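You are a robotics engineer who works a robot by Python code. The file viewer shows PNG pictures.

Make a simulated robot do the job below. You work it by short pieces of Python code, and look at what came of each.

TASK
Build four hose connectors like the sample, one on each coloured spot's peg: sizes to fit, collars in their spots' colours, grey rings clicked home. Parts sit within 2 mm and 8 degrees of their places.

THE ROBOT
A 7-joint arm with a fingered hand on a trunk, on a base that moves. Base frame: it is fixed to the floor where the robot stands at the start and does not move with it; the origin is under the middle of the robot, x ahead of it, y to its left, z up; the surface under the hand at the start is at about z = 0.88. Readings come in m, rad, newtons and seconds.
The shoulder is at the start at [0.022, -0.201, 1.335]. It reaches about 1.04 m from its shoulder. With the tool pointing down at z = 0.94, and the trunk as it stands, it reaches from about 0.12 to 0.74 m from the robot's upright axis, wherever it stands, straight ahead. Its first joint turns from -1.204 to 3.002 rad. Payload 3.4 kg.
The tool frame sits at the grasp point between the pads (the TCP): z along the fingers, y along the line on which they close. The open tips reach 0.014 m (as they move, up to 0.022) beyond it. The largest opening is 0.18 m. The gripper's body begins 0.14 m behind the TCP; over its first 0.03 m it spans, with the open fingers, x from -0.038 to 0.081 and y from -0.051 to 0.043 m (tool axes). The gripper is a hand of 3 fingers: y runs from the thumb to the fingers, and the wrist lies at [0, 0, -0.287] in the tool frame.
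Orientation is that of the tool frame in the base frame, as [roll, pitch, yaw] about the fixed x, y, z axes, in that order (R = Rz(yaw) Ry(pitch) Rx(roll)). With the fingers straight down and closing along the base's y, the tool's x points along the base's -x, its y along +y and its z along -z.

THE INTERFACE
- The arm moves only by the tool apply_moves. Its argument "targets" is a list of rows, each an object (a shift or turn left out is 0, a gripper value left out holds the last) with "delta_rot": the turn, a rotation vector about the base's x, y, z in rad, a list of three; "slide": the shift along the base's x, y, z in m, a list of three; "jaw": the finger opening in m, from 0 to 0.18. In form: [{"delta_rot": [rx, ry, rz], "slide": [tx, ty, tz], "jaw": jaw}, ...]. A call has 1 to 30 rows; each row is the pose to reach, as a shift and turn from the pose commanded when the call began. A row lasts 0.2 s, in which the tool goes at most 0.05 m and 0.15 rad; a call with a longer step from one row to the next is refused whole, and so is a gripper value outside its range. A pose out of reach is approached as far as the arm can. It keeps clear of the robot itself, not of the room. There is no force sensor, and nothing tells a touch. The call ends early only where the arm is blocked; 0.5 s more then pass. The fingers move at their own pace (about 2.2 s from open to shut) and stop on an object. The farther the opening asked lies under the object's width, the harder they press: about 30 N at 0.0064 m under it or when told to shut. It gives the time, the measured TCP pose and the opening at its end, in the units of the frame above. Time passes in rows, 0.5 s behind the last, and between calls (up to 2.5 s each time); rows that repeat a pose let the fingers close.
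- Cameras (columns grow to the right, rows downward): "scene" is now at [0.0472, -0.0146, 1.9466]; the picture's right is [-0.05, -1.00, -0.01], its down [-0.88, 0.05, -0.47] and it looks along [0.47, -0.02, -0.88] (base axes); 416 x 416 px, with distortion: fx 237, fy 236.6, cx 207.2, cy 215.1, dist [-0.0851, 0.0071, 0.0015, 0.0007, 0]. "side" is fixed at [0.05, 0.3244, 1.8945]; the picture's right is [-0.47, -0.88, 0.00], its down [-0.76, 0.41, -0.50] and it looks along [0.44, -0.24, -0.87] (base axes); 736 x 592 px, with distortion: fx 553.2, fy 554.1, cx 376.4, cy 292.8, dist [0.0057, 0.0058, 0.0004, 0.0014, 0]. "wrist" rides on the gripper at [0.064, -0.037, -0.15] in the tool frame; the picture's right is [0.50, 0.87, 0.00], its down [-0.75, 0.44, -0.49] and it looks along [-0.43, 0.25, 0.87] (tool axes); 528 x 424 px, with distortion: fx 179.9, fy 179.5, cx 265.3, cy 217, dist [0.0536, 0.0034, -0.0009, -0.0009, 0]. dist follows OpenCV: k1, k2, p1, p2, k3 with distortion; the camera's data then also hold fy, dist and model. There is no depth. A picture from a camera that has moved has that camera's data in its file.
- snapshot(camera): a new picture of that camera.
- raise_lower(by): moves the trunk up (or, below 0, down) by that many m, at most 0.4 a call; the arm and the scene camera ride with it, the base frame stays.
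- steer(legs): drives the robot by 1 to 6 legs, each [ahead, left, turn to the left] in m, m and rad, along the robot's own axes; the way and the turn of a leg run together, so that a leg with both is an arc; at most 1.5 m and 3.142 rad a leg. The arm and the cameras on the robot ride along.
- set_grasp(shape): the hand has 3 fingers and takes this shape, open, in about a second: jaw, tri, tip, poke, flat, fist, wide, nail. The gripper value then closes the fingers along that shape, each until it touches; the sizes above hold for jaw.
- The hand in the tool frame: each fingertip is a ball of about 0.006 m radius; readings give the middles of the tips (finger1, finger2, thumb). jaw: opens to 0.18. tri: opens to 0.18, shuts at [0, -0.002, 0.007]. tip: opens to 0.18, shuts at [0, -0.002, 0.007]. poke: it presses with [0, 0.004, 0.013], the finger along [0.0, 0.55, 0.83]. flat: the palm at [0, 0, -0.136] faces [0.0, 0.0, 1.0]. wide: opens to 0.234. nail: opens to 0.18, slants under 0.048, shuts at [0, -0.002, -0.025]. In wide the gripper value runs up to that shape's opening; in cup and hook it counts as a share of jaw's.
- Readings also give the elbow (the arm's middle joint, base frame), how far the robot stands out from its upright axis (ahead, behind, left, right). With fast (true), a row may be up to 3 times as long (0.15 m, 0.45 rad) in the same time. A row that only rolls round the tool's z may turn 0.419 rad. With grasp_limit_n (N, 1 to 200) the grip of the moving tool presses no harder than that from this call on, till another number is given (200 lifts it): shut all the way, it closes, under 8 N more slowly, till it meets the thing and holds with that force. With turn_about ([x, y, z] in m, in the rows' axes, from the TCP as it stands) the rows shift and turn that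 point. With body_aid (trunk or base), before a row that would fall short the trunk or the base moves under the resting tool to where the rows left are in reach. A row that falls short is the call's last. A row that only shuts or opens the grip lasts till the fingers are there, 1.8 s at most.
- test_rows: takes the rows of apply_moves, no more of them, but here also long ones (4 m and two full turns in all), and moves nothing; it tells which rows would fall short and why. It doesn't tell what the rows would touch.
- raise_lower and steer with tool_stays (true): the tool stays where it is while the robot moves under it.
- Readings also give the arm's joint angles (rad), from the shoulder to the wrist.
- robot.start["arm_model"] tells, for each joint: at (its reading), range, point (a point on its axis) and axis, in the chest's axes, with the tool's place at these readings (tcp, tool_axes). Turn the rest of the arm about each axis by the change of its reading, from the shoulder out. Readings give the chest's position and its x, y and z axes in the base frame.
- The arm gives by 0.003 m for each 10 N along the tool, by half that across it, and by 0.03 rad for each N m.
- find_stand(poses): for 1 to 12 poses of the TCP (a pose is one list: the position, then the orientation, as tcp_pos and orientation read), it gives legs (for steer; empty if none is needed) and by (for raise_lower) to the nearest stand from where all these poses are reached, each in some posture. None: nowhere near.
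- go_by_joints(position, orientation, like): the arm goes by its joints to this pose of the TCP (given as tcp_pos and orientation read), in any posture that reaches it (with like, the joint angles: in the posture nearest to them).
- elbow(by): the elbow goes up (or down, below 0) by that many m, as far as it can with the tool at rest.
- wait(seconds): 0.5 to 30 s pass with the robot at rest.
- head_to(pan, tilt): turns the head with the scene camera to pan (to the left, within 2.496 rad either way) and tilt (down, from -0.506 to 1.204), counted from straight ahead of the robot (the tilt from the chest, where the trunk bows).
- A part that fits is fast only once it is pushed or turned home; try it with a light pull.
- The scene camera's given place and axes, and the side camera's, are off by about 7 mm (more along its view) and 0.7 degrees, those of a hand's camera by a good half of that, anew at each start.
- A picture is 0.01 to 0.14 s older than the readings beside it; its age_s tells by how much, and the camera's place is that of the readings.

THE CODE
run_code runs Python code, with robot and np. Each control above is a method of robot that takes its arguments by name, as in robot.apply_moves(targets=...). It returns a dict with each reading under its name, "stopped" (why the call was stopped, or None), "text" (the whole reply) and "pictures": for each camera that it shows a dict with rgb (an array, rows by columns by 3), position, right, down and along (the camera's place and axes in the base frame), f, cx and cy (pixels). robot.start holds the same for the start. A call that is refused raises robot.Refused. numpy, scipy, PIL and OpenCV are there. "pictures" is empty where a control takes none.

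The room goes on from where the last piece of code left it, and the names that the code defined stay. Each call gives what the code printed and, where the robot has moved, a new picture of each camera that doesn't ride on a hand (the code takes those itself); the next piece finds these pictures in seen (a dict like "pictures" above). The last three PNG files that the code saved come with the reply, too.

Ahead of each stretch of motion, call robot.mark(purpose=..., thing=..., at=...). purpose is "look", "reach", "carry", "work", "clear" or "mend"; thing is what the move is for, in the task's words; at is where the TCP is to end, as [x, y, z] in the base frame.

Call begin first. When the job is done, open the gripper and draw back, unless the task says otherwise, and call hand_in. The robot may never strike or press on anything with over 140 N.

Request:
begin()

```text
The code runs in /workdir/runs/start0.
time_s: 0.0
tcp_pos: [0.4486, -0.402, 1.1248]
orientation: [-3.141, -0.003, -3.141]
width: 0.1797
shape: jaw
fingertips: [[0.082, 0.0483, 0.0068], [-0.0832, 0.0473, 0.0073], [-0.0002, -0.0953, 0.0074]]
joint angles: [1.229, 1.328, -0.948, 2.14, 1.653, -1.859, -0.775]
elbow: [0.1392, -0.568, 1.3129]
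trunk travel left (down, up): [-0.441, 0.102]
robot x, y, heading: [-0.0052, -0.0006, -0.003]
stands out: [0.541, 0.256, 0.237, 0.655]
chest position: [0.0041, -0.0079, 1.3372]
chest axes: [[1.0, 0.0, -0.0079], [0.0, 1.0, 0.0057], [0.0079, -0.0057, 1.0]]
head pan, tilt: [-0.051, 1.08]
at 0 s; pictures: scene, side
```

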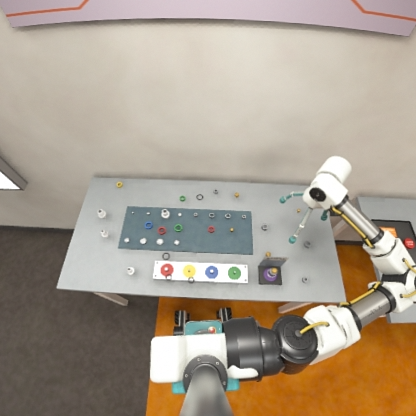

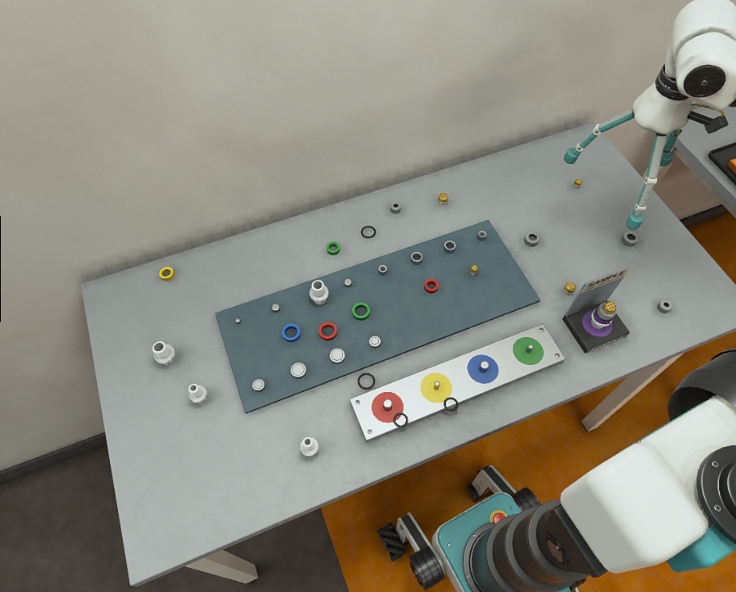

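```python
import cv2, json
from PIL import Image
print(robot.start.keys())
for k,v in robot.start['pictures'].items():
    print(k, {a:(b if a!='rgb' else b.shape) for a,b in v.items()})
print(robot.start['arm_model'])
def save(name, rgb, box=None, s=1, interp=cv2.INTER_CUBIC):
    im = rgb if box is None else rgb[box[1]:box[3], box[0]:box[2]]
    im = cv2.resize(im, None, fx=s, fy=s, interpolation=interp)
    Image.fromarray(im).save(name)
P0=robot.start['pictures']
save('a.png',P0['side']['rgb'],(130,170,430,470),4)
save('b.png',P0['side']['rgb'],(400,160,700,460),4)
w=robot.snapshot(camera='wrist')
print(w.keys(), w['text'])
save('c.png',w['pictures']['wrist']['rgb'],None,2)
```

```text
dict_keys(['stopped', 'text', 'time_s', 'tcp_pos', 'orientation', 'width', 'shape', 'fingertips', 'joint angles', 'elbow', 'trunk travel left (down, up)', 'robot x, y, heading', 'stands out', 'chest position', 'chest axes', 'head pan, tilt', 'pictures', 'arm_model'])
scene {'position': array([ 0.0472, -0.0146,  1.9466]), 'right': array([-0.0512, -0.9987, -0.0056]), 'down': array([-0.8821,  0.0479, -0.4686]), 'along': array([ 0.4682, -0.0191, -0.8834]), 'f': 237.0, 'cx': 207.2, 'cy': 215.1, 'fy': 236.6, 'dist': array([-0.0851,  0.0071,  0.0015,  0.0007,  0.    ]), 'model': 'radial', 'age_s': 0.017, 'rgb': (416, 416, 3)}
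wrist {'position': array([ 0.3857, -0.4385,  1.2769]), 'right': array([-0.4997,  0.8662,  0.0015]), 'down': array([0.7544, 0.4343, 0.4922]), 'along': array([ 0.4258,  0.2471, -0.8705]), 'f': 179.9, 'cx': 265.3, 'cy': 217.0, 'fy': 179.5, 'dist': array([ 0.0536,  0.0034, -0.0009, -0.0009,  0.    ]), 'model': 'radial', 'age_s': 0.025, 'rgb': (424, 528, 3)}
side {'position': array([0.05  , 0.3244, 1.8945]), 'right': array([-0.4734, -0.8809,  0.    ]), 'down': array([-0.7621,  0.4096, -0.5015]), 'along': array([ 0.4418, -0.2374, -0.8651]), 'f': 553.2, 'cx': 376.4, 'cy': 292.8, 'fy': 554.1, 'dist': array([0.0057, 0.0058, 0.0004, 0.0014, 0.    ]), 'model': 'radial', 'age_s': 0.069, 'rgb': (592, 736, 3)}
{'at': [1.22941, 1.32872, -0.94684, 2.14012, 1.65283, -1.8586, -0.77423], 'range': [[-1.15192, 2.96706], [-0.40143, 2.56563], [-2.56563, 2.56563], [0.03491, 2.51327], [-2.86234, 2.86234], [-2.00713, 2.00713], [-3.00197, 3.00197]], 'point': [[0.0174, -0.1185, -0.0007], [0.0174, -0.1934, -0.0003], [0.0435, -0.3055, -0.0089], [0.1345, -0.5608, -0.0197], [0.2327, -0.5054, 0.0154], [0.4415, -0.3854, 0.0844], [0.442, -0.386, 0.0294]], 'axis': [[0.0, -1.0, 0.0057], [-0.333, -0.0053, -0.9429], [0.226, -0.9713, -0.0743], [-0.2646, -0.1346, 0.9549], [0.6678, 0.6888, 0.2821], [0.715, -0.699, 0.0138], [0.0087, -0.0109, -0.9999]], 'slides': [False, False, False, False, False, False, False], 'tcp': [0.444, -0.3886, -0.2028], 'tool_axes': [[-1.0, -0.0003, -0.0087], [-0.0002, 0.9999, -0.0109], [0.0087, -0.0109, -0.9999]]}
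dict_keys(['stopped', 'text', 'taken', 'pictures']) taken
at 0 s; pictures: a.png, b.png, c.png
```

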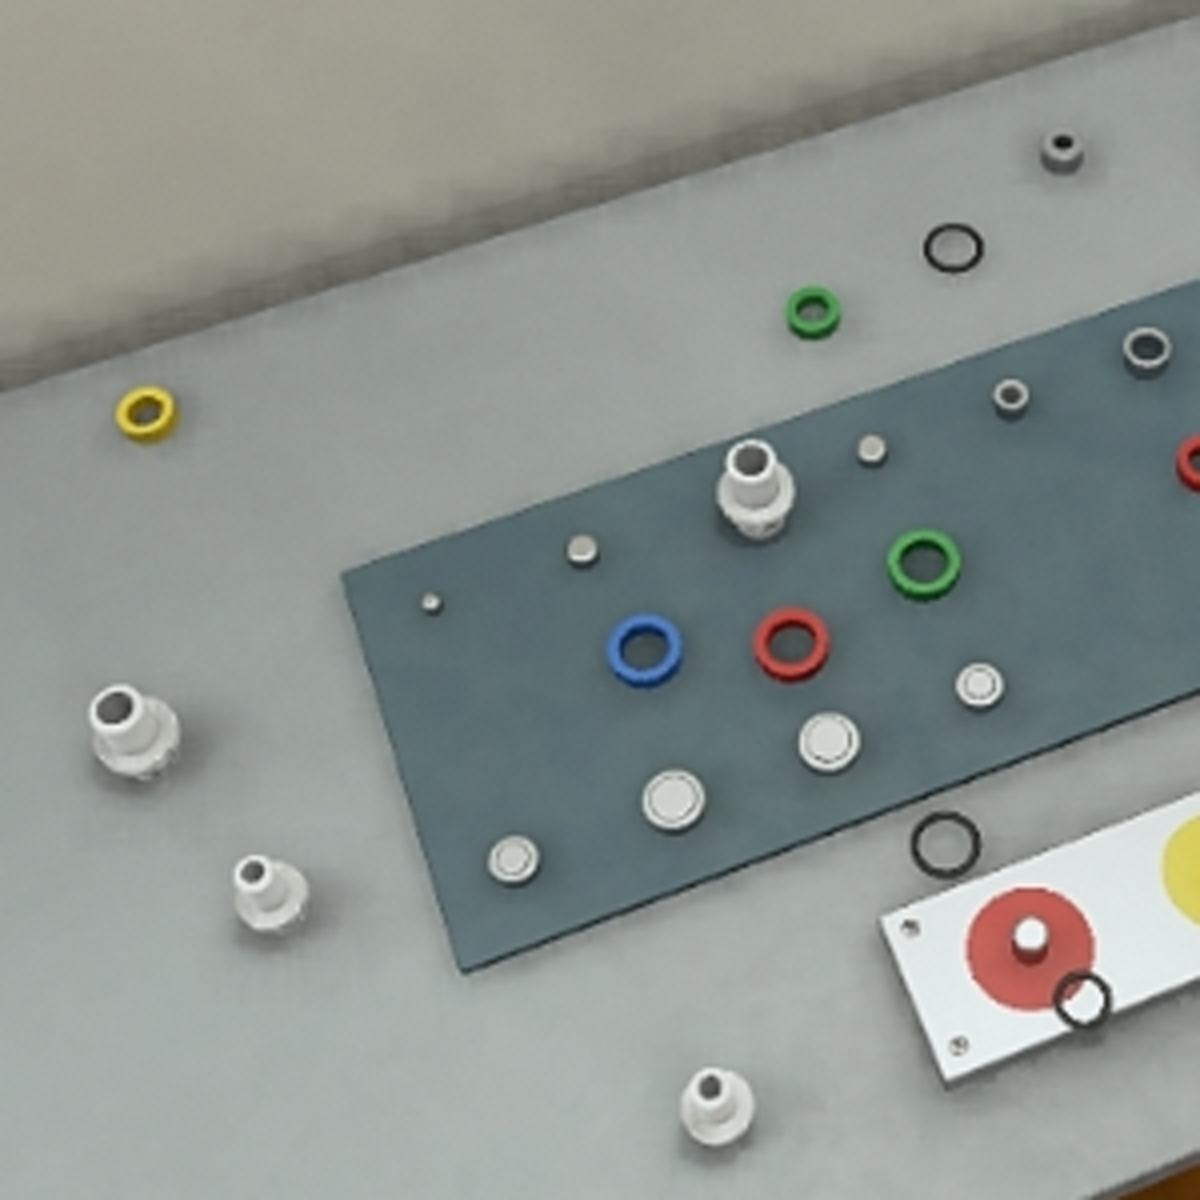

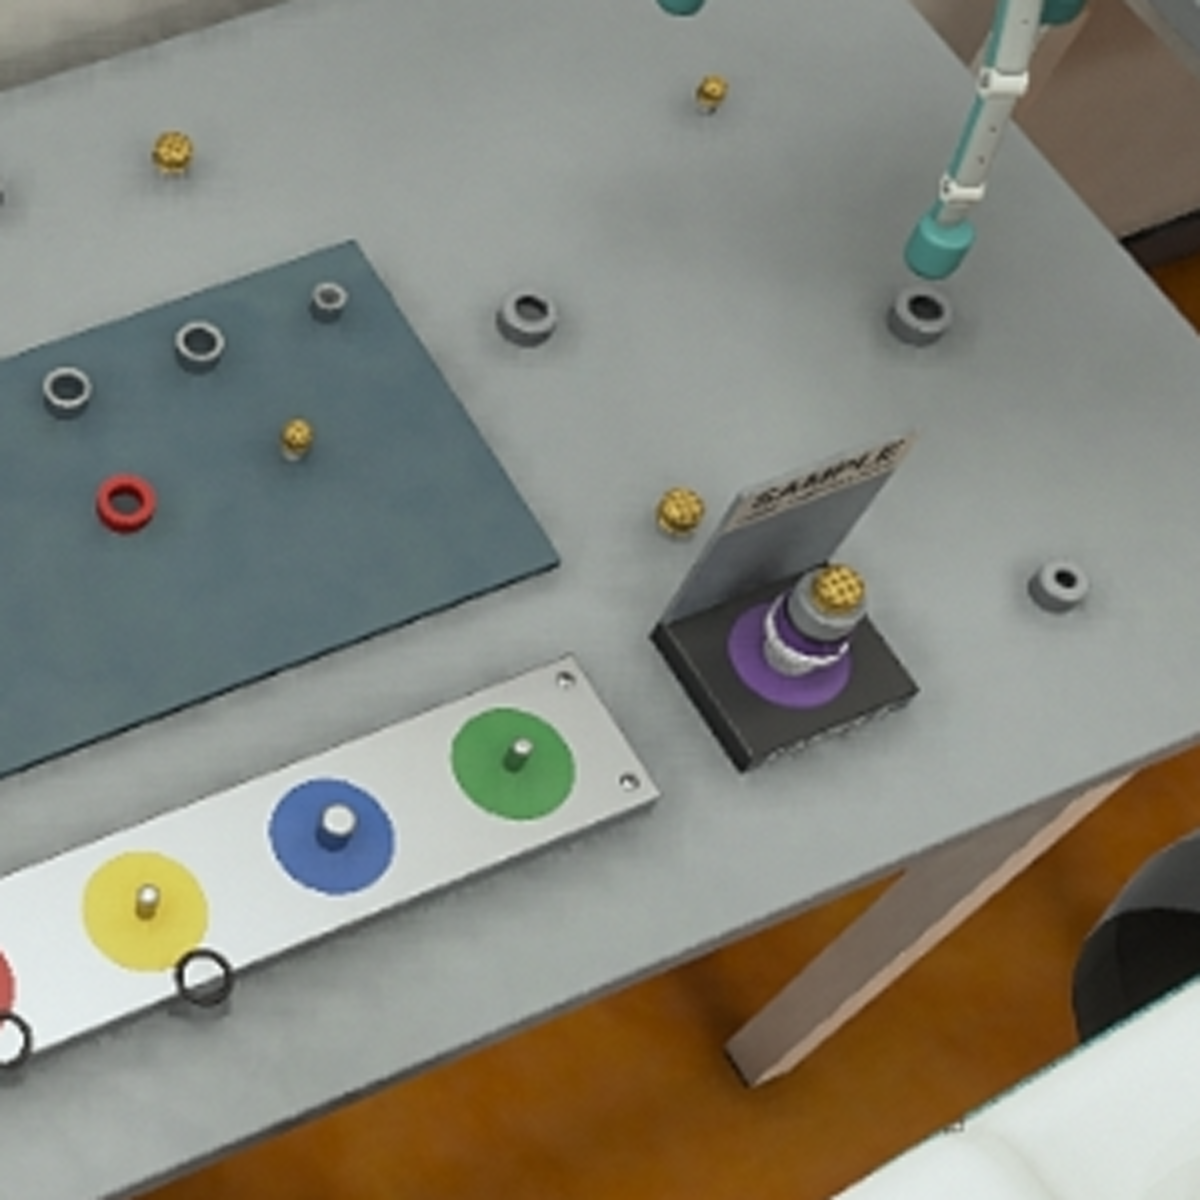

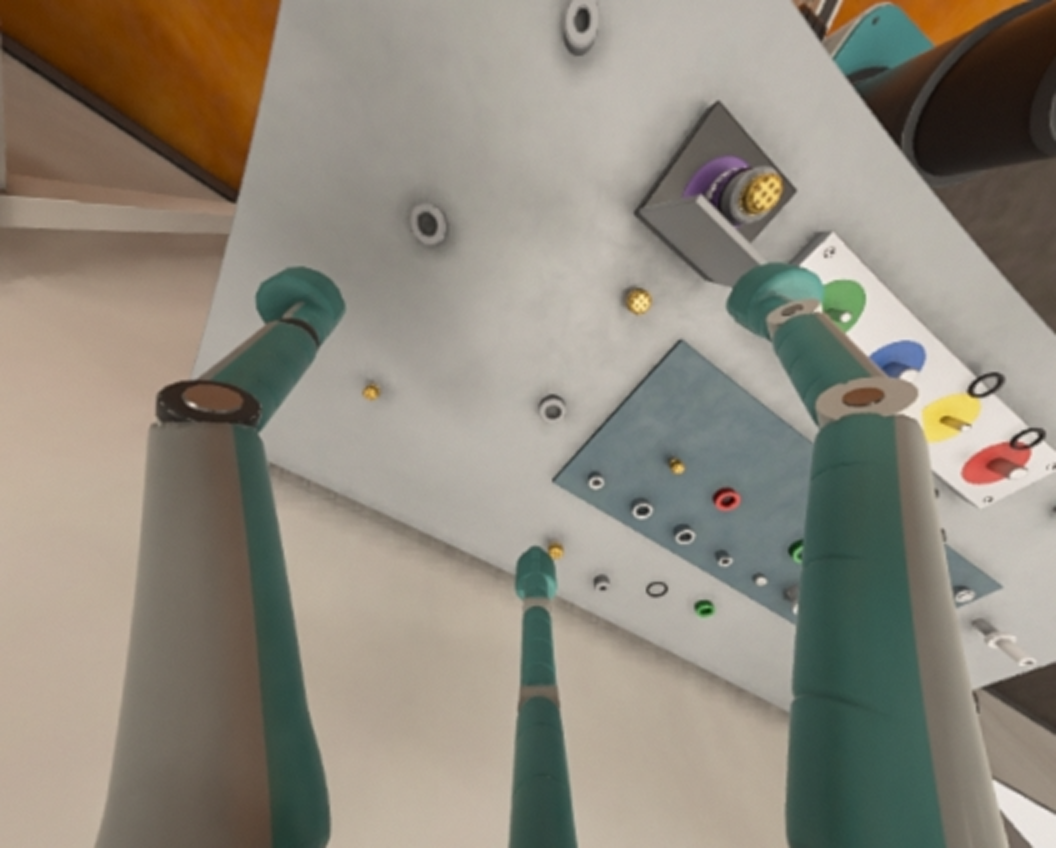

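```python
save('a.png',P0['side']['rgb'],(555,260,645,360),11, cv2.INTER_LANCZOS4)
save('b.png',P0['side']['rgb'],(340,350,480,450),8, cv2.INTER_LANCZOS4)
save('c.png',P0['scene']['rgb'],(85,170,335,300),5, cv2.INTER_LANCZOS4)
```

```text
at 0 s; pictures: a.png, b.png, c.png
```

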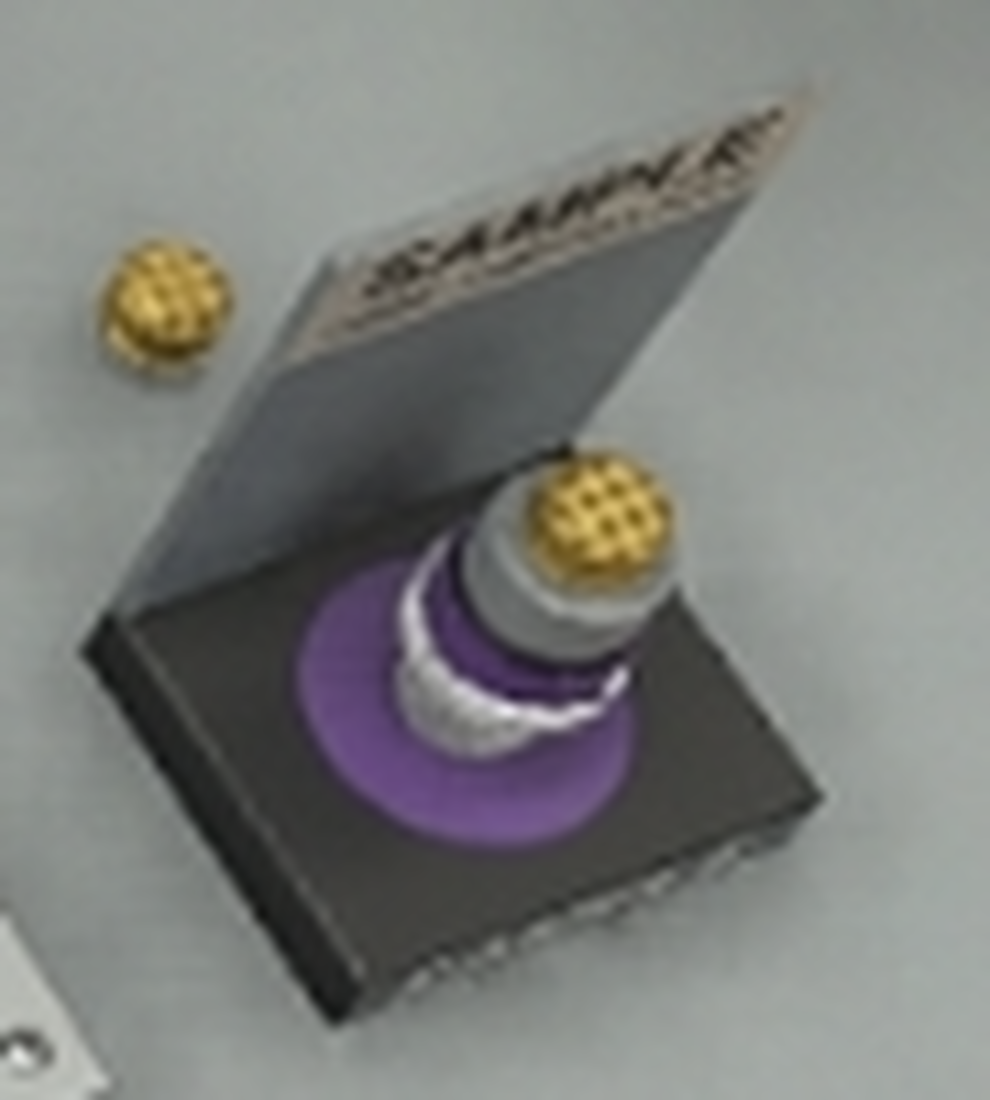

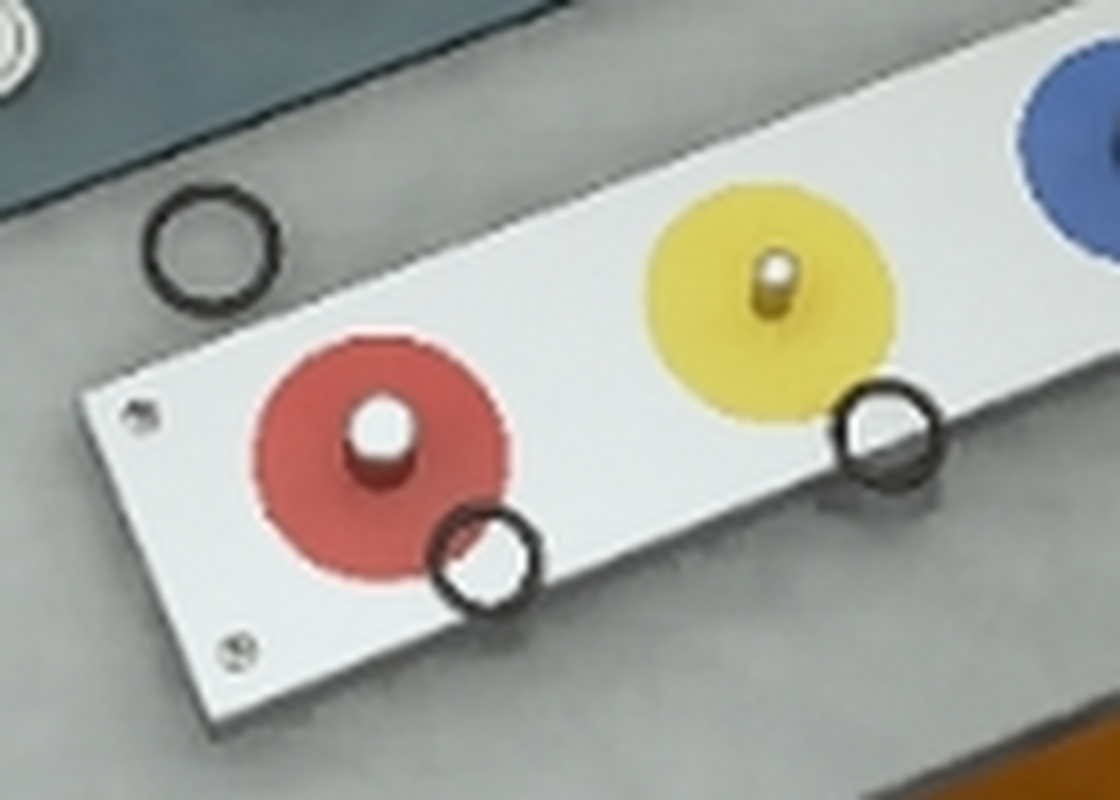

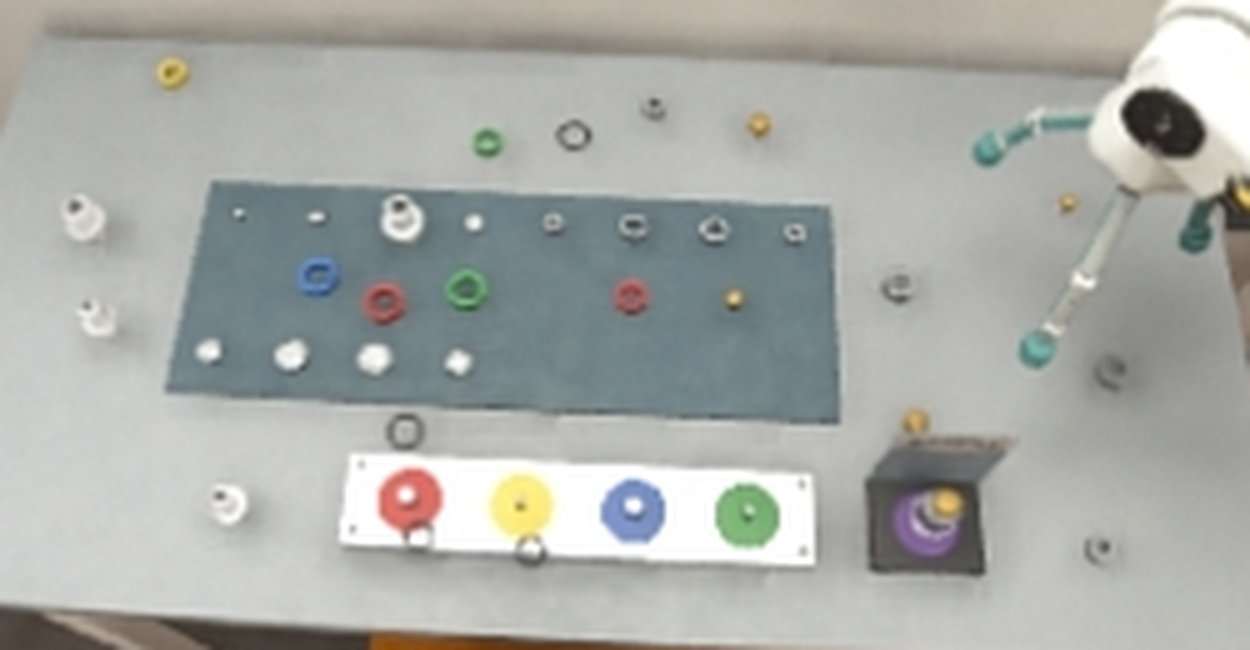

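```python
from scipy.spatial.transform import Rotation as Rot
from scipy.optimize import least_squares
def K_of(c): return np.array([[c['f'],0,c['cx']],[0,c['fy'],c['cy']],[0,0,1.]])
def Rc_of(c):
    M=np.array([c['right'],c['down'],c['along']]).T
    U,_,Vt=np.linalg.svd(M); return U@Vt
def proj(c,X):
    X=np.atleast_2d(X).astype(float)
    p=(X-c['position'])@Rc_of(c)
    x=p[:,0]/p[:,2]; y=p[:,1]/p[:,2]
    k1,k2,p1,p2,k3=c['dist']; r2=x*x+y*y
    d=1+k1*r2+k2*r2**2+k3*r2**3
    xd=x*d+2*p1*x*y+p2*(r2+2*x*x); yd=y*d+p1*(r2+2*y*y)+2*p2*x*y
    return np.c_[c['f']*xd+c['cx'],c['fy']*yd+c['cy']]
def ray(c,uv):
    uv=np.atleast_2d(uv).astype(float)
    n=cv2.undistortPointsIter(uv.reshape(-1,1,2),K_of(c),np.array(c['dist']),None,None,(cv2.TERM_CRITERIA_COUNT|cv2.TERM_CRITERIA_EPS,50,1e-9)).reshape(-1,2)
    d=np.c_[n,np.ones(len(n))]@Rc_of(c).T
    return d/np.linalg.norm(d,axis=1,keepdims=True)
def onz(c,uv,z):
    d=ray(c,uv); t=(z-c['position'][2])/d[:,2]
    return c['position']+d*t[:,None]
def tri(obs):
    A=np.zeros((3,3)); b=np.zeros(3)
    for c,uv in obs:
        d=ray(c,uv)[0]; M=np.eye(3)-np.outer(d,d); A+=M; b+=M@c['position']
    X=np.linalg.solve(A,b); return X,[np.round(proj(c,X)[0]-uv,1) for c,uv in obs]
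S=P0['side'];H=P0['scene'];W0=w['pictures']['wrist']
def ortho(c,z,x0=0.25,x1=0.80,y0=-0.55,y1=0.60,res=0.001):
    xs=np.arange(x1,x0,-res); ys=np.arange(y1,y0,-res)
    X,Y=np.meshgrid(xs,ys,indexing='ij')
    uv=proj(c,np.c_[X.ravel(),Y.ravel(),np.full(X.size,z)]).astype(np.float32)
    return cv2.remap(c['rgb'],uv[:,0].reshape(X.shape),uv[:,1].reshape(X.shape),cv2.INTER_CUBIC)
sA=lambda u,v:((u+.5)/4-.5+130,(v+.5)/4-.5+170)
sB=lambda u,v:((u+.5)/4-.5+400,(v+.5)/4-.5+160)
hC=lambda u,v:((u+.5)/5-.5+85,(v+.5)/5-.5+170)
wC=lambda u,v:((u+.5)/2-.5,(v+.5)/2-.5)
items={'oring_far':(sA(953,248),hC(574,134),wC(657,589)),
'green_s':(sA(813,311),hC(487,142),wC(705,608)),
'red_s':(sB(126,502),hC(630,296),wC(727,499)),
'matcorner_fr':(sB(353,241),hC(831,206),wC(553,480)),
'matcorner_nr':(sB(559,564),hC(840,423),wC(681,340)),
'oring_y':(sB(204,976),hC(530,550),wC(987,385)),
'oring_r':(sA(1083,999),hC(418,537),wC(1028,438)),
'screw_nr':(sB(628,781),hC(803,551),wC(829,251)),
'sample_top':(sB(840,585),hC(947,501),wC(764,192)),
}
for k,(a,b,c) in items.items():
    X,e=tri([(S,a),(H,b),(W0,c)]); print(k,X.round(4),e, tri([(S,a),(W0,c)])[0].round(4))
Image.fromarray(ortho(S,0.88)).save('a.png')
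Image.fromarray(ortho(W0,0.88)).save('b.png')
```

```text
oring_far [ 0.7199 -0.0073  0.8873] [array([-2.5, -1.6]), array([1. , 0.4]), array([ 1. , -0.6])] [ 0.7175 -0.0112  0.8881]
green_s [0.7128 0.0833 0.8925] [array([-2.6, -0.7]), array([1.2, 0.2]), array([ 0.9, -0.2])] [0.7111 0.0788 0.8934]
red_s [ 0.5249 -0.0551  0.8978] [array([-2.6, -0.6]), array([1.1, 0.3]), array([ 1. , -0.3])] [ 0.5236 -0.0589  0.8988]
matcorner_fr [ 0.62   -0.2657  0.8854] [array([-2. , -1.6]), array([0.8, 0.4]), array([ 1. , -0.8])] [ 0.618  -0.2679  0.8866]
matcorner_nr [ 0.3925 -0.2431  0.8802] [array([-2.1, -0.5]), array([0.7, 0. ]), array([ 1. , -1.1])] [ 0.3922 -0.245   0.8813]
oring_y [0.2828 0.0475 0.9049] [array([-1.9,  0.4]), array([1. , 0.3]), array([1. , 0.4])] [0.2825 0.0442 0.9051]
oring_r [0.2997 0.1449 0.9054] [array([-2. ,  1.1]), array([1.2, 0. ]), array([1.3, 0.6])] [0.2999 0.1408 0.9057]
screw_nr [ 0.2705 -0.1906  0.8974] [array([-1.3,  0.1]), array([0.7, 0.3]), array([0.5, 0.4])] [ 0.27   -0.1924  0.8977]
sample_top [ 0.2892 -0.3056  0.9672] [array([-1.5, -0.1]), array([0.8, 0.4]), array([0.6, 0.9])] [ 0.2884 -0.3075  0.9674]
at 0 s; pictures: a.png, b.png
```

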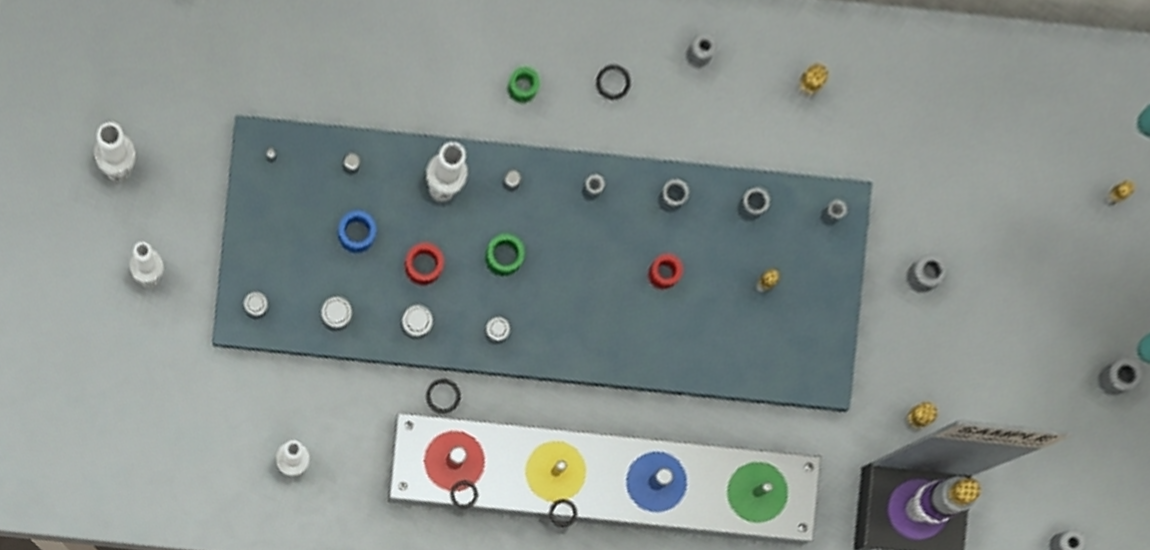

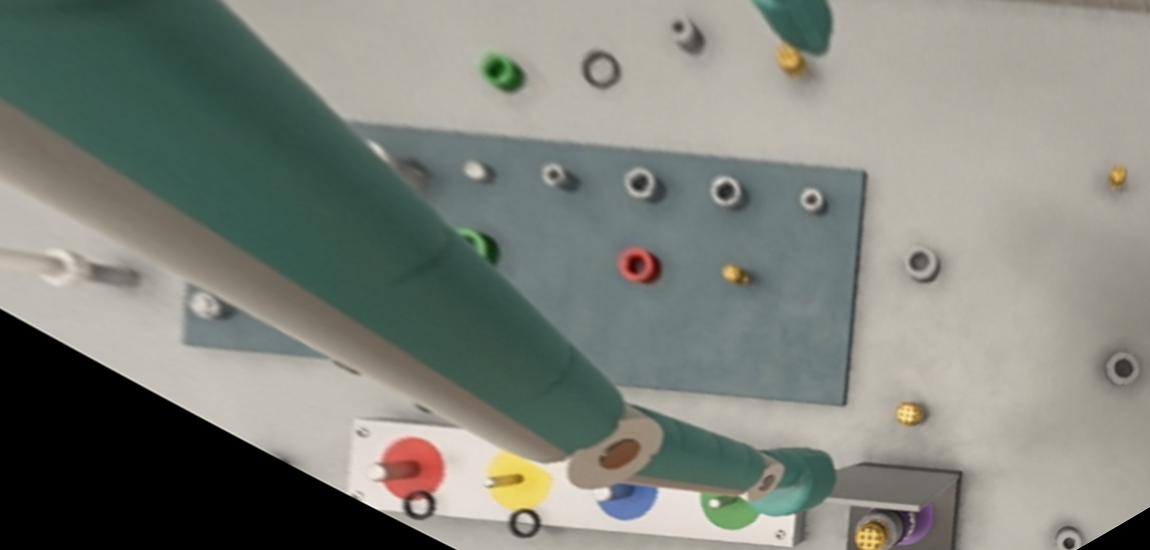

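```python
save('a.png',S['rgb'],(120,380,736,592),2)
save('b.png',H['rgb'],(50,270,350,416),4)
print('table front edge',onz(S,[(132,584),(400,473),(736,331)],0.88).round(3))
print('table far',onz(S,[(83,283),(585,125)],0.88).round(3))
print('yellow',onz(S,[sA(146,411)],0.89).round(3), tri([(S,sA(146,411)),(H,hC(171,72))]))
print('leg feet',onz(S,[(587,430),(582,422),(256,581),(254,566)],0.0).round(3))
print('leg feet H',onz(H,[(128,303),(124,307),(281,313),(279,308)],0.0).round(3))
print('outriggers',onz(S,[(405,515),(490,468),(385,530),(470,490)],0.1).round(3))
import math
def pose(p,yaw=0): 
    return list(p)+list((Rot.from_euler('z',yaw)*Rot.from_euler('xyz',[np.pi,0,np.pi])).as_euler('xyz'))
for ps in ([(0.83,0.41,0.89)],[(0.83,0.41,0.89),(0.83,0.41,0.98),(0.34,0.145,0.93),(0.34,0.145,1.02),(0.305,-0.155,0.93),(0.72,-0.01,0.89),(0.63,0.48,0.92),(0.33,0.31,1.0)]):
    print(robot.find_stand(poses=[pose(p) for p in ps])['text'])
```

```text
table front edge [[ 0.276  0.653  0.88 ]
 [ 0.222  0.184  0.88 ]
 [ 0.145 -0.554  0.88 ]]
table far [[ 0.887  0.588  0.88 ]
 [ 0.753 -0.66   0.88 ]]
yellow [[0.821 0.422 0.89 ]] (array([0.78752189, 0.41791968, 0.93966618]), [array([-0.9, -1.5]), array([0.1, 0.7])])
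leg feet [[ 0.192 -0.577  0.   ]
 [ 0.222 -0.58   0.   ]
 [ 0.301  0.605  0.   ]
 [ 0.342  0.595  0.   ]]
leg feet H [[ 0.325  0.611  0.   ]
 [ 0.296  0.64  -0.   ]
 [ 0.19  -0.583 -0.   ]
 [ 0.228 -0.574  0.   ]]
outriggers [[ 0.239  0.125  0.1  ]
 [ 0.233 -0.182  0.1  ]
 [ 0.231  0.198  0.1  ]
 [ 0.207 -0.089  0.1  ]]
legs: [[0.15, 0.375, 0.0], [0.0, 0.0, 0.524]]
by: -0.1
legs: [[0.0, 0.375, 0.0], [0.0, 0.0, 0.524]]
by: -0.3
at 0 s; pictures: scene, side, a.png, b.png
```

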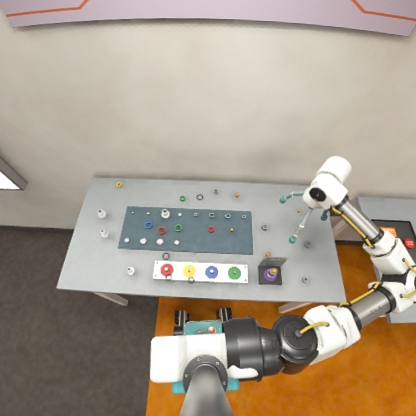

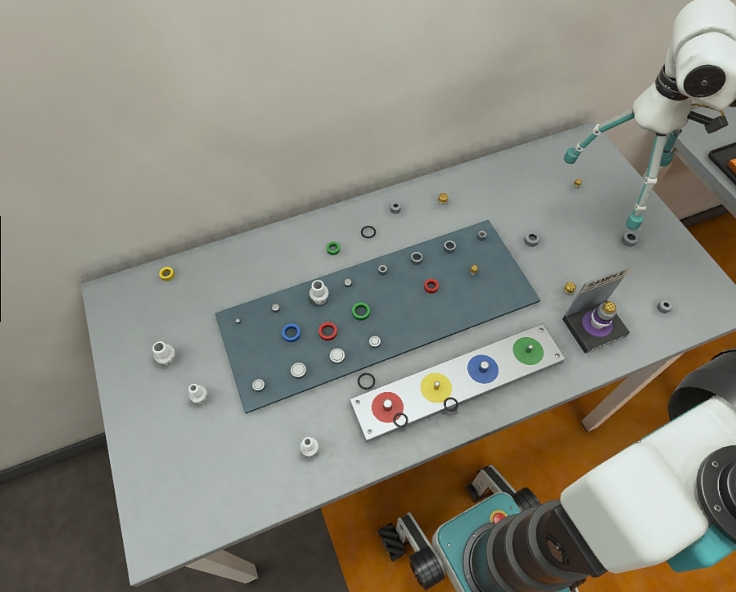

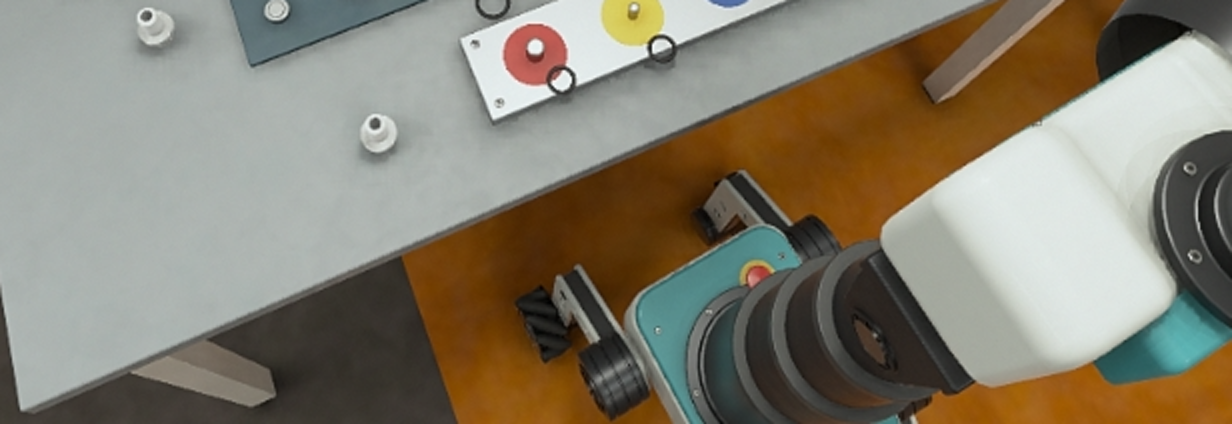

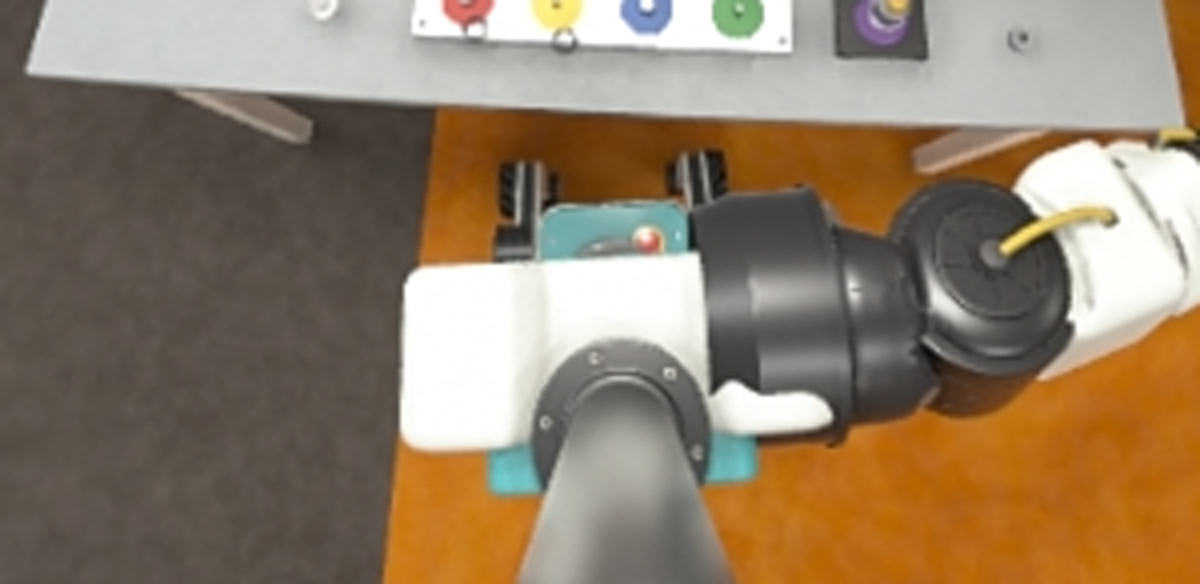

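```python
p0=np.array(robot.start['tcp_pos'])
def test(ps,yaws=None):
    rows=[{'slide':list(np.array(p)-p0),'delta_rot':[0,0,0 if yaws is None else yaws[i]]} for i,p in enumerate(ps)]
    r=robot.test_rows(targets=rows); return r['text']
sh=np.array([0.022,-0.201,0])
for d in [(0.30,0.0),(0.26,0.0),(0.23,0.0),(0.26,0.15),(0.25,-0.1),(0.72,0),(0.74,0),(0.6,0.4)]:
    print(d,test([sh+[d[0],d[1],1.03],sh+[d[0],d[1],0.89]]))
```

```text
(0.3, 0.0) would fall short: row 1, 2 (row 1: joint 4 at its end (1 is at the shoulder); short by 0.096 m and 0.0 rad; another posture of the arm reaches the last pose; with body_aid the robot looks for a place from which the rows are in reach)
fingertips at the last pose, as now bent (base frame): [[0.238, -0.151, 0.884], [0.404, -0.151, 0.884], [0.321, -0.295, 0.884]]
(0.26, 0.0) would fall short: row 1, 2 (row 1: joint 4 at its end (1 is at the shoulder); short by 0.135 m and 0.0 rad; another posture of the arm reaches the last pose; with body_aid the robot looks for a place from which the rows are in reach)
fingertips at the last pose, as now bent (base frame): [[0.198, -0.151, 0.884], [0.364, -0.151, 0.884], [0.281, -0.295, 0.884]]
(0.23, 0.0) would fall short: row 1, 2 (row 1: joint 4 at its end (1 is at the shoulder); short by 0.163 m and 0.0 rad; another posture of the arm reaches the last pose; with body_aid the robot looks for a place from which the rows are in reach)
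fingertips at the last pose, as now bent (base frame): [[0.168, -0.151, 0.884], [0.334, -0.151, 0.884], [0.251, -0.295, 0.884]]
(0.26, 0.15) would fall short: row 1, 2 (row 1: joint 4 at its end (1 is at the shoulder); short by 0.22 m and 0.0 rad; another posture of the arm reaches the last pose; with body_aid the robot looks for a place from which the rows are in reach)
fingertips at the last pose, as now bent (base frame): [[0.198, -0.001, 0.884], [0.364, -0.001, 0.884], [0.281, -0.145, 0.884]]
(0.25, -0.1) would fall short: row 1, 2 (row 1: joint 4 at its end (1 is at the shoulder); short by 0.098 m and 0.0 rad; another posture of the arm reaches the last pose; with body_aid the robot looks for a place from which the rows are in reach)
fingertips at the last pose, as now bent (base frame): [[0.188, -0.251, 0.884], [0.354, -0.251, 0.884], [0.271, -0.395, 0.884]]
(0.72, 0) every row is in reach
fingertips at the last pose, as now bent (base frame): [[0.658, -0.151, 0.884], [0.824, -0.151, 0.884], [0.741, -0.295, 0.884]]
(0.74, 0) every row is in reach
fingertips at the last pose, as now bent (base frame): [[0.678, -0.151, 0.884], [0.844, -0.151, 0.884], [0.761, -0.295, 0.884]]
(0.6, 0.4) every row is in reach
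fingertips at the last pose, as now bent (base frame): [[0.538, 0.249, 0.884], [0.704, 0.249, 0.884], [0.621, 0.105, 0.884]]
at 0 s; pictures: scene, side
```

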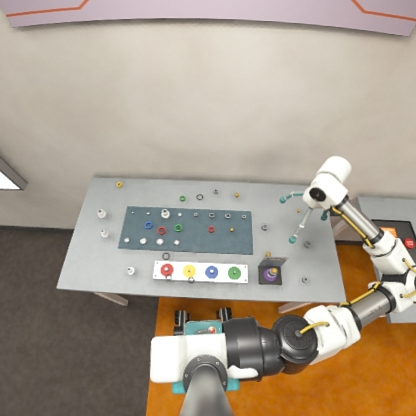

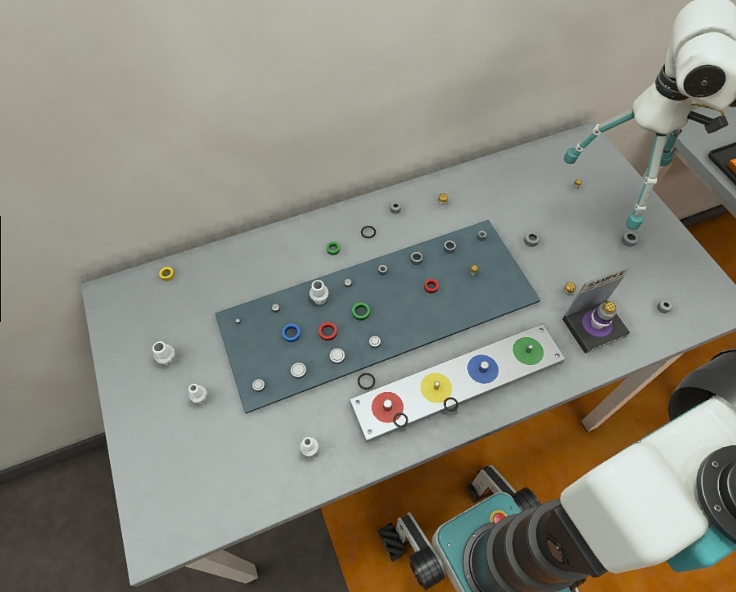

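```python
AM=robot.start['arm_model']
q0=np.array(AM['at']); PT=np.array(AM['point']); AX=np.array(AM['axis']); AX/=np.linalg.norm(AX,axis=1,keepdims=True)
RNG=np.array(AM['range']); T0=np.array(AM['tcp']); RT0=np.array(AM['tool_axes']).T
def fk(q):
    R=np.eye(3); t=np.zeros(3); pts=[]; axs=[]
    for i in range(7):
        p=R@PT[i]+t; a=R@AX[i]; pts.append(p); axs.append(a)
        Ri=Rot.from_rotvec(a*(q[i]-q0[i])).as_matrix()
        R=Ri@R; t=Ri@(t-p)+p
    return R@T0+t, R@RT0, np.array(pts), np.array(axs)
RD=np.diag([-1.,1,-1])
def Rz(a): return Rot.from_euler('z',a).as_matrix()
def ik(p,R,qs,it=60,mg=0.05):
    q=np.array(qs,float)
    for _ in range(it):
        P,RR,pts,axs=fk(q)
        e=np.r_[p-P,0.3*Rot.from_matrix(R@RR.T).as_rotvec()]
        if np.linalg.norm(e)<1e-4: break
        J=np.r_[np.cross(axs,P-pts).T,0.3*axs.T]
        free=np.ones(7,bool)
        for _2 in range(3):
            Jf=J*free
            dq=Jf.T@np.linalg.solve(Jf@Jf.T+1e-4*np.eye(6),e)
            bad=((q>=RNG[:,1]-mg-1e-9)&(dq>0))|((q<=RNG[:,0]+mg+1e-9)&(dq<0))
            if not bad.any(): break
            free&=~bad
        m=np.abs(dq).max()
        if m>0.3: dq*=0.3/m
        q=np.clip(q+dq,RNG[:,0]+mg,RNG[:,1]-mg)
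    return q,np.linalg.norm(e),pts[3]
shc=PT[1]
qA=q0.copy()
qB=q0.copy(); qB[4]-=np.pi; qB[5]*=-1; qB[6]+=np.pi
qB,e,el=ik(T0,RT0,qB); print(qB.round(2),e,el.round(2))
for name,qs in (('A',qA),('B',qB)):
  for dz in (-0.30,-0.40,-0.45,-0.55):
    for ang in (-0.8,0,0.8):
        ok=[]
        for rng_ in (np.arange(0.5,0.1,-0.02),np.arange(0.5,0.9,0.02)):
            q=qs; last=None
            for d in rng_:
                q,e,el=ik(np.array([shc[0]+d*np.cos(ang),shc[1]+d*np.sin(ang),dz]),RD,q)
                if e>1e-3: break
                last=(round(d,2),q.round(2).tolist(),el.round(2).tolist())
            ok.append(last)
        print(name,dz,ang,ok[0],ok[1] and ok[1][0])
```

```text
[ 1.24  1.29 -0.95  1.75 -1.61  1.88  1.99] 5.06433543515154e-06 [ 0.15 -0.56 -0.02]
A -0.3 -0.8 (np.float64(0.38), [0.98, 1.92, -1.15, 2.44, 1.59, -1.33, -1.02], [-0.06, -0.56, 0.07]) 0.74
A -0.3 0 (np.float64(0.38), [1.09, 1.03, -1.09, 2.44, 1.47, -1.79, -0.23], [0.22, -0.51, -0.09]) 0.74
A -0.3 0.8 (np.float64(0.38), [1.21, 0.25, -1.35, 2.44, 1.43, -1.91, 0.56], [0.38, -0.26, -0.13]) 0.7
A -0.4 -0.8 (np.float64(0.36), [0.78, 1.86, -1.33, 2.44, 1.29, -1.08, -0.89], [-0.03, -0.57, 0.06]) 0.74
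A -0.4 0 (np.float64(0.36), [0.9, 1.05, -1.24, 2.44, 1.17, -1.64, -0.25], [0.2, -0.51, -0.12]) 0.74
A -0.4 0.8 (np.float64(0.36), [1.0, 0.32, -1.54, 2.43, 1.09, -1.86, 0.45], [0.33, -0.29, -0.2]) 0.68
A -0.45 -0.8 (np.float64(0.24), [-0.78, 2.43, -0.74, 2.46, -0.4, -0.34, 0.98], [0.23, -0.46, 0.18]) 0.72
A -0.45 0 (np.float64(0.32), [0.25, 0.83, -0.71, 2.46, 0.84, -1.91, -0.44], [0.11, -0.46, -0.26]) 0.72
A -0.45 0.8 (np.float64(0.32), [0.78, 0.4, -1.57, 2.46, 0.84, -1.91, 0.36], [0.28, -0.32, -0.26]) 0.68
A -0.55 -0.8 (np.float64(0.22), [0.41, 1.6, -1.66, 2.46, 0.43, -0.9, -0.28], [0.02, -0.58, -0.02]) 0.7
A -0.55 0 (np.float64(0.14), [-0.67, -0.24, -0.14, 2.46, -0.28, -1.8, -1.68], [-0.19, -0.1, -0.31]) 0.7
A -0.55 0.8 (np.float64(0.12), [-0.85, -0.01, -0.56, 2.46, -0.41, -1.69, -1.23], [-0.25, -0.17, -0.28]) 0.66
B -0.3 -0.8 (np.float64(0.26), [0.97, 2.04, -1.2, 2.42, -1.52, 1.26, 1.99], [-0.1, -0.55, 0.09]) 0.74
B -0.3 0 (np.float64(0.26), [1.05, 1.14, -1.04, 2.42, -1.67, 1.76, 2.78], [0.19, -0.53, -0.08]) 0.74
B -0.3 0.8 None None
B -0.4 -0.8 (np.float64(0.22), [0.7, 1.9, -1.29, 2.46, -1.86, 1.02, 2.25], [-0.04, -0.57, 0.08]) 0.72
B -0.4 0 (np.float64(0.24), [0.87, 1.17, -1.19, 2.42, -1.94, 1.58, 2.76], [0.16, -0.54, -0.1]) 0.72
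B -0.4 0.8 (np.float64(0.48), [0.9, 0.06, -1.15, 1.72, -2.23, 1.96, 2.95], [0.33, -0.19, -0.23]) 0.68
B -0.45 -0.8 (np.float64(0.2), [0.68, 1.78, -1.41, 2.45, -2.06, 0.99, 2.4], [-0.01, -0.58, 0.04]) 0.72
B -0.45 0 (np.float64(0.2), [0.75, 1.19, -1.28, 2.46, -2.12, 1.49, 2.81], [0.14, -0.54, -0.12]) 0.72
B -0.45 0.8 (np.float64(0.42), [0.75, 0.17, -1.16, 1.88, -2.33, 1.95, 2.95], [0.29, -0.23, -0.27]) 0.66
B -0.55 -0.8 (np.float64(0.12), [0.47, 1.47, -1.53, 2.43, -2.54, 1.05, 2.81], [0.05, -0.57, -0.06]) 0.68
B -0.55 0 (np.float64(0.12), [0.49, 1.16, -1.43, 2.42, -2.51, 1.34, 2.91], [0.11, -0.54, -0.16]) 0.68
B -0.55 0.8 (np.float64(0.12), [0.21, 0.86, -1.25, 2.46, -2.69, 1.66, 2.95], [0.09, -0.47, -0.26]) 0.64
at 0 s; pictures: none, as the robot has not moved
```

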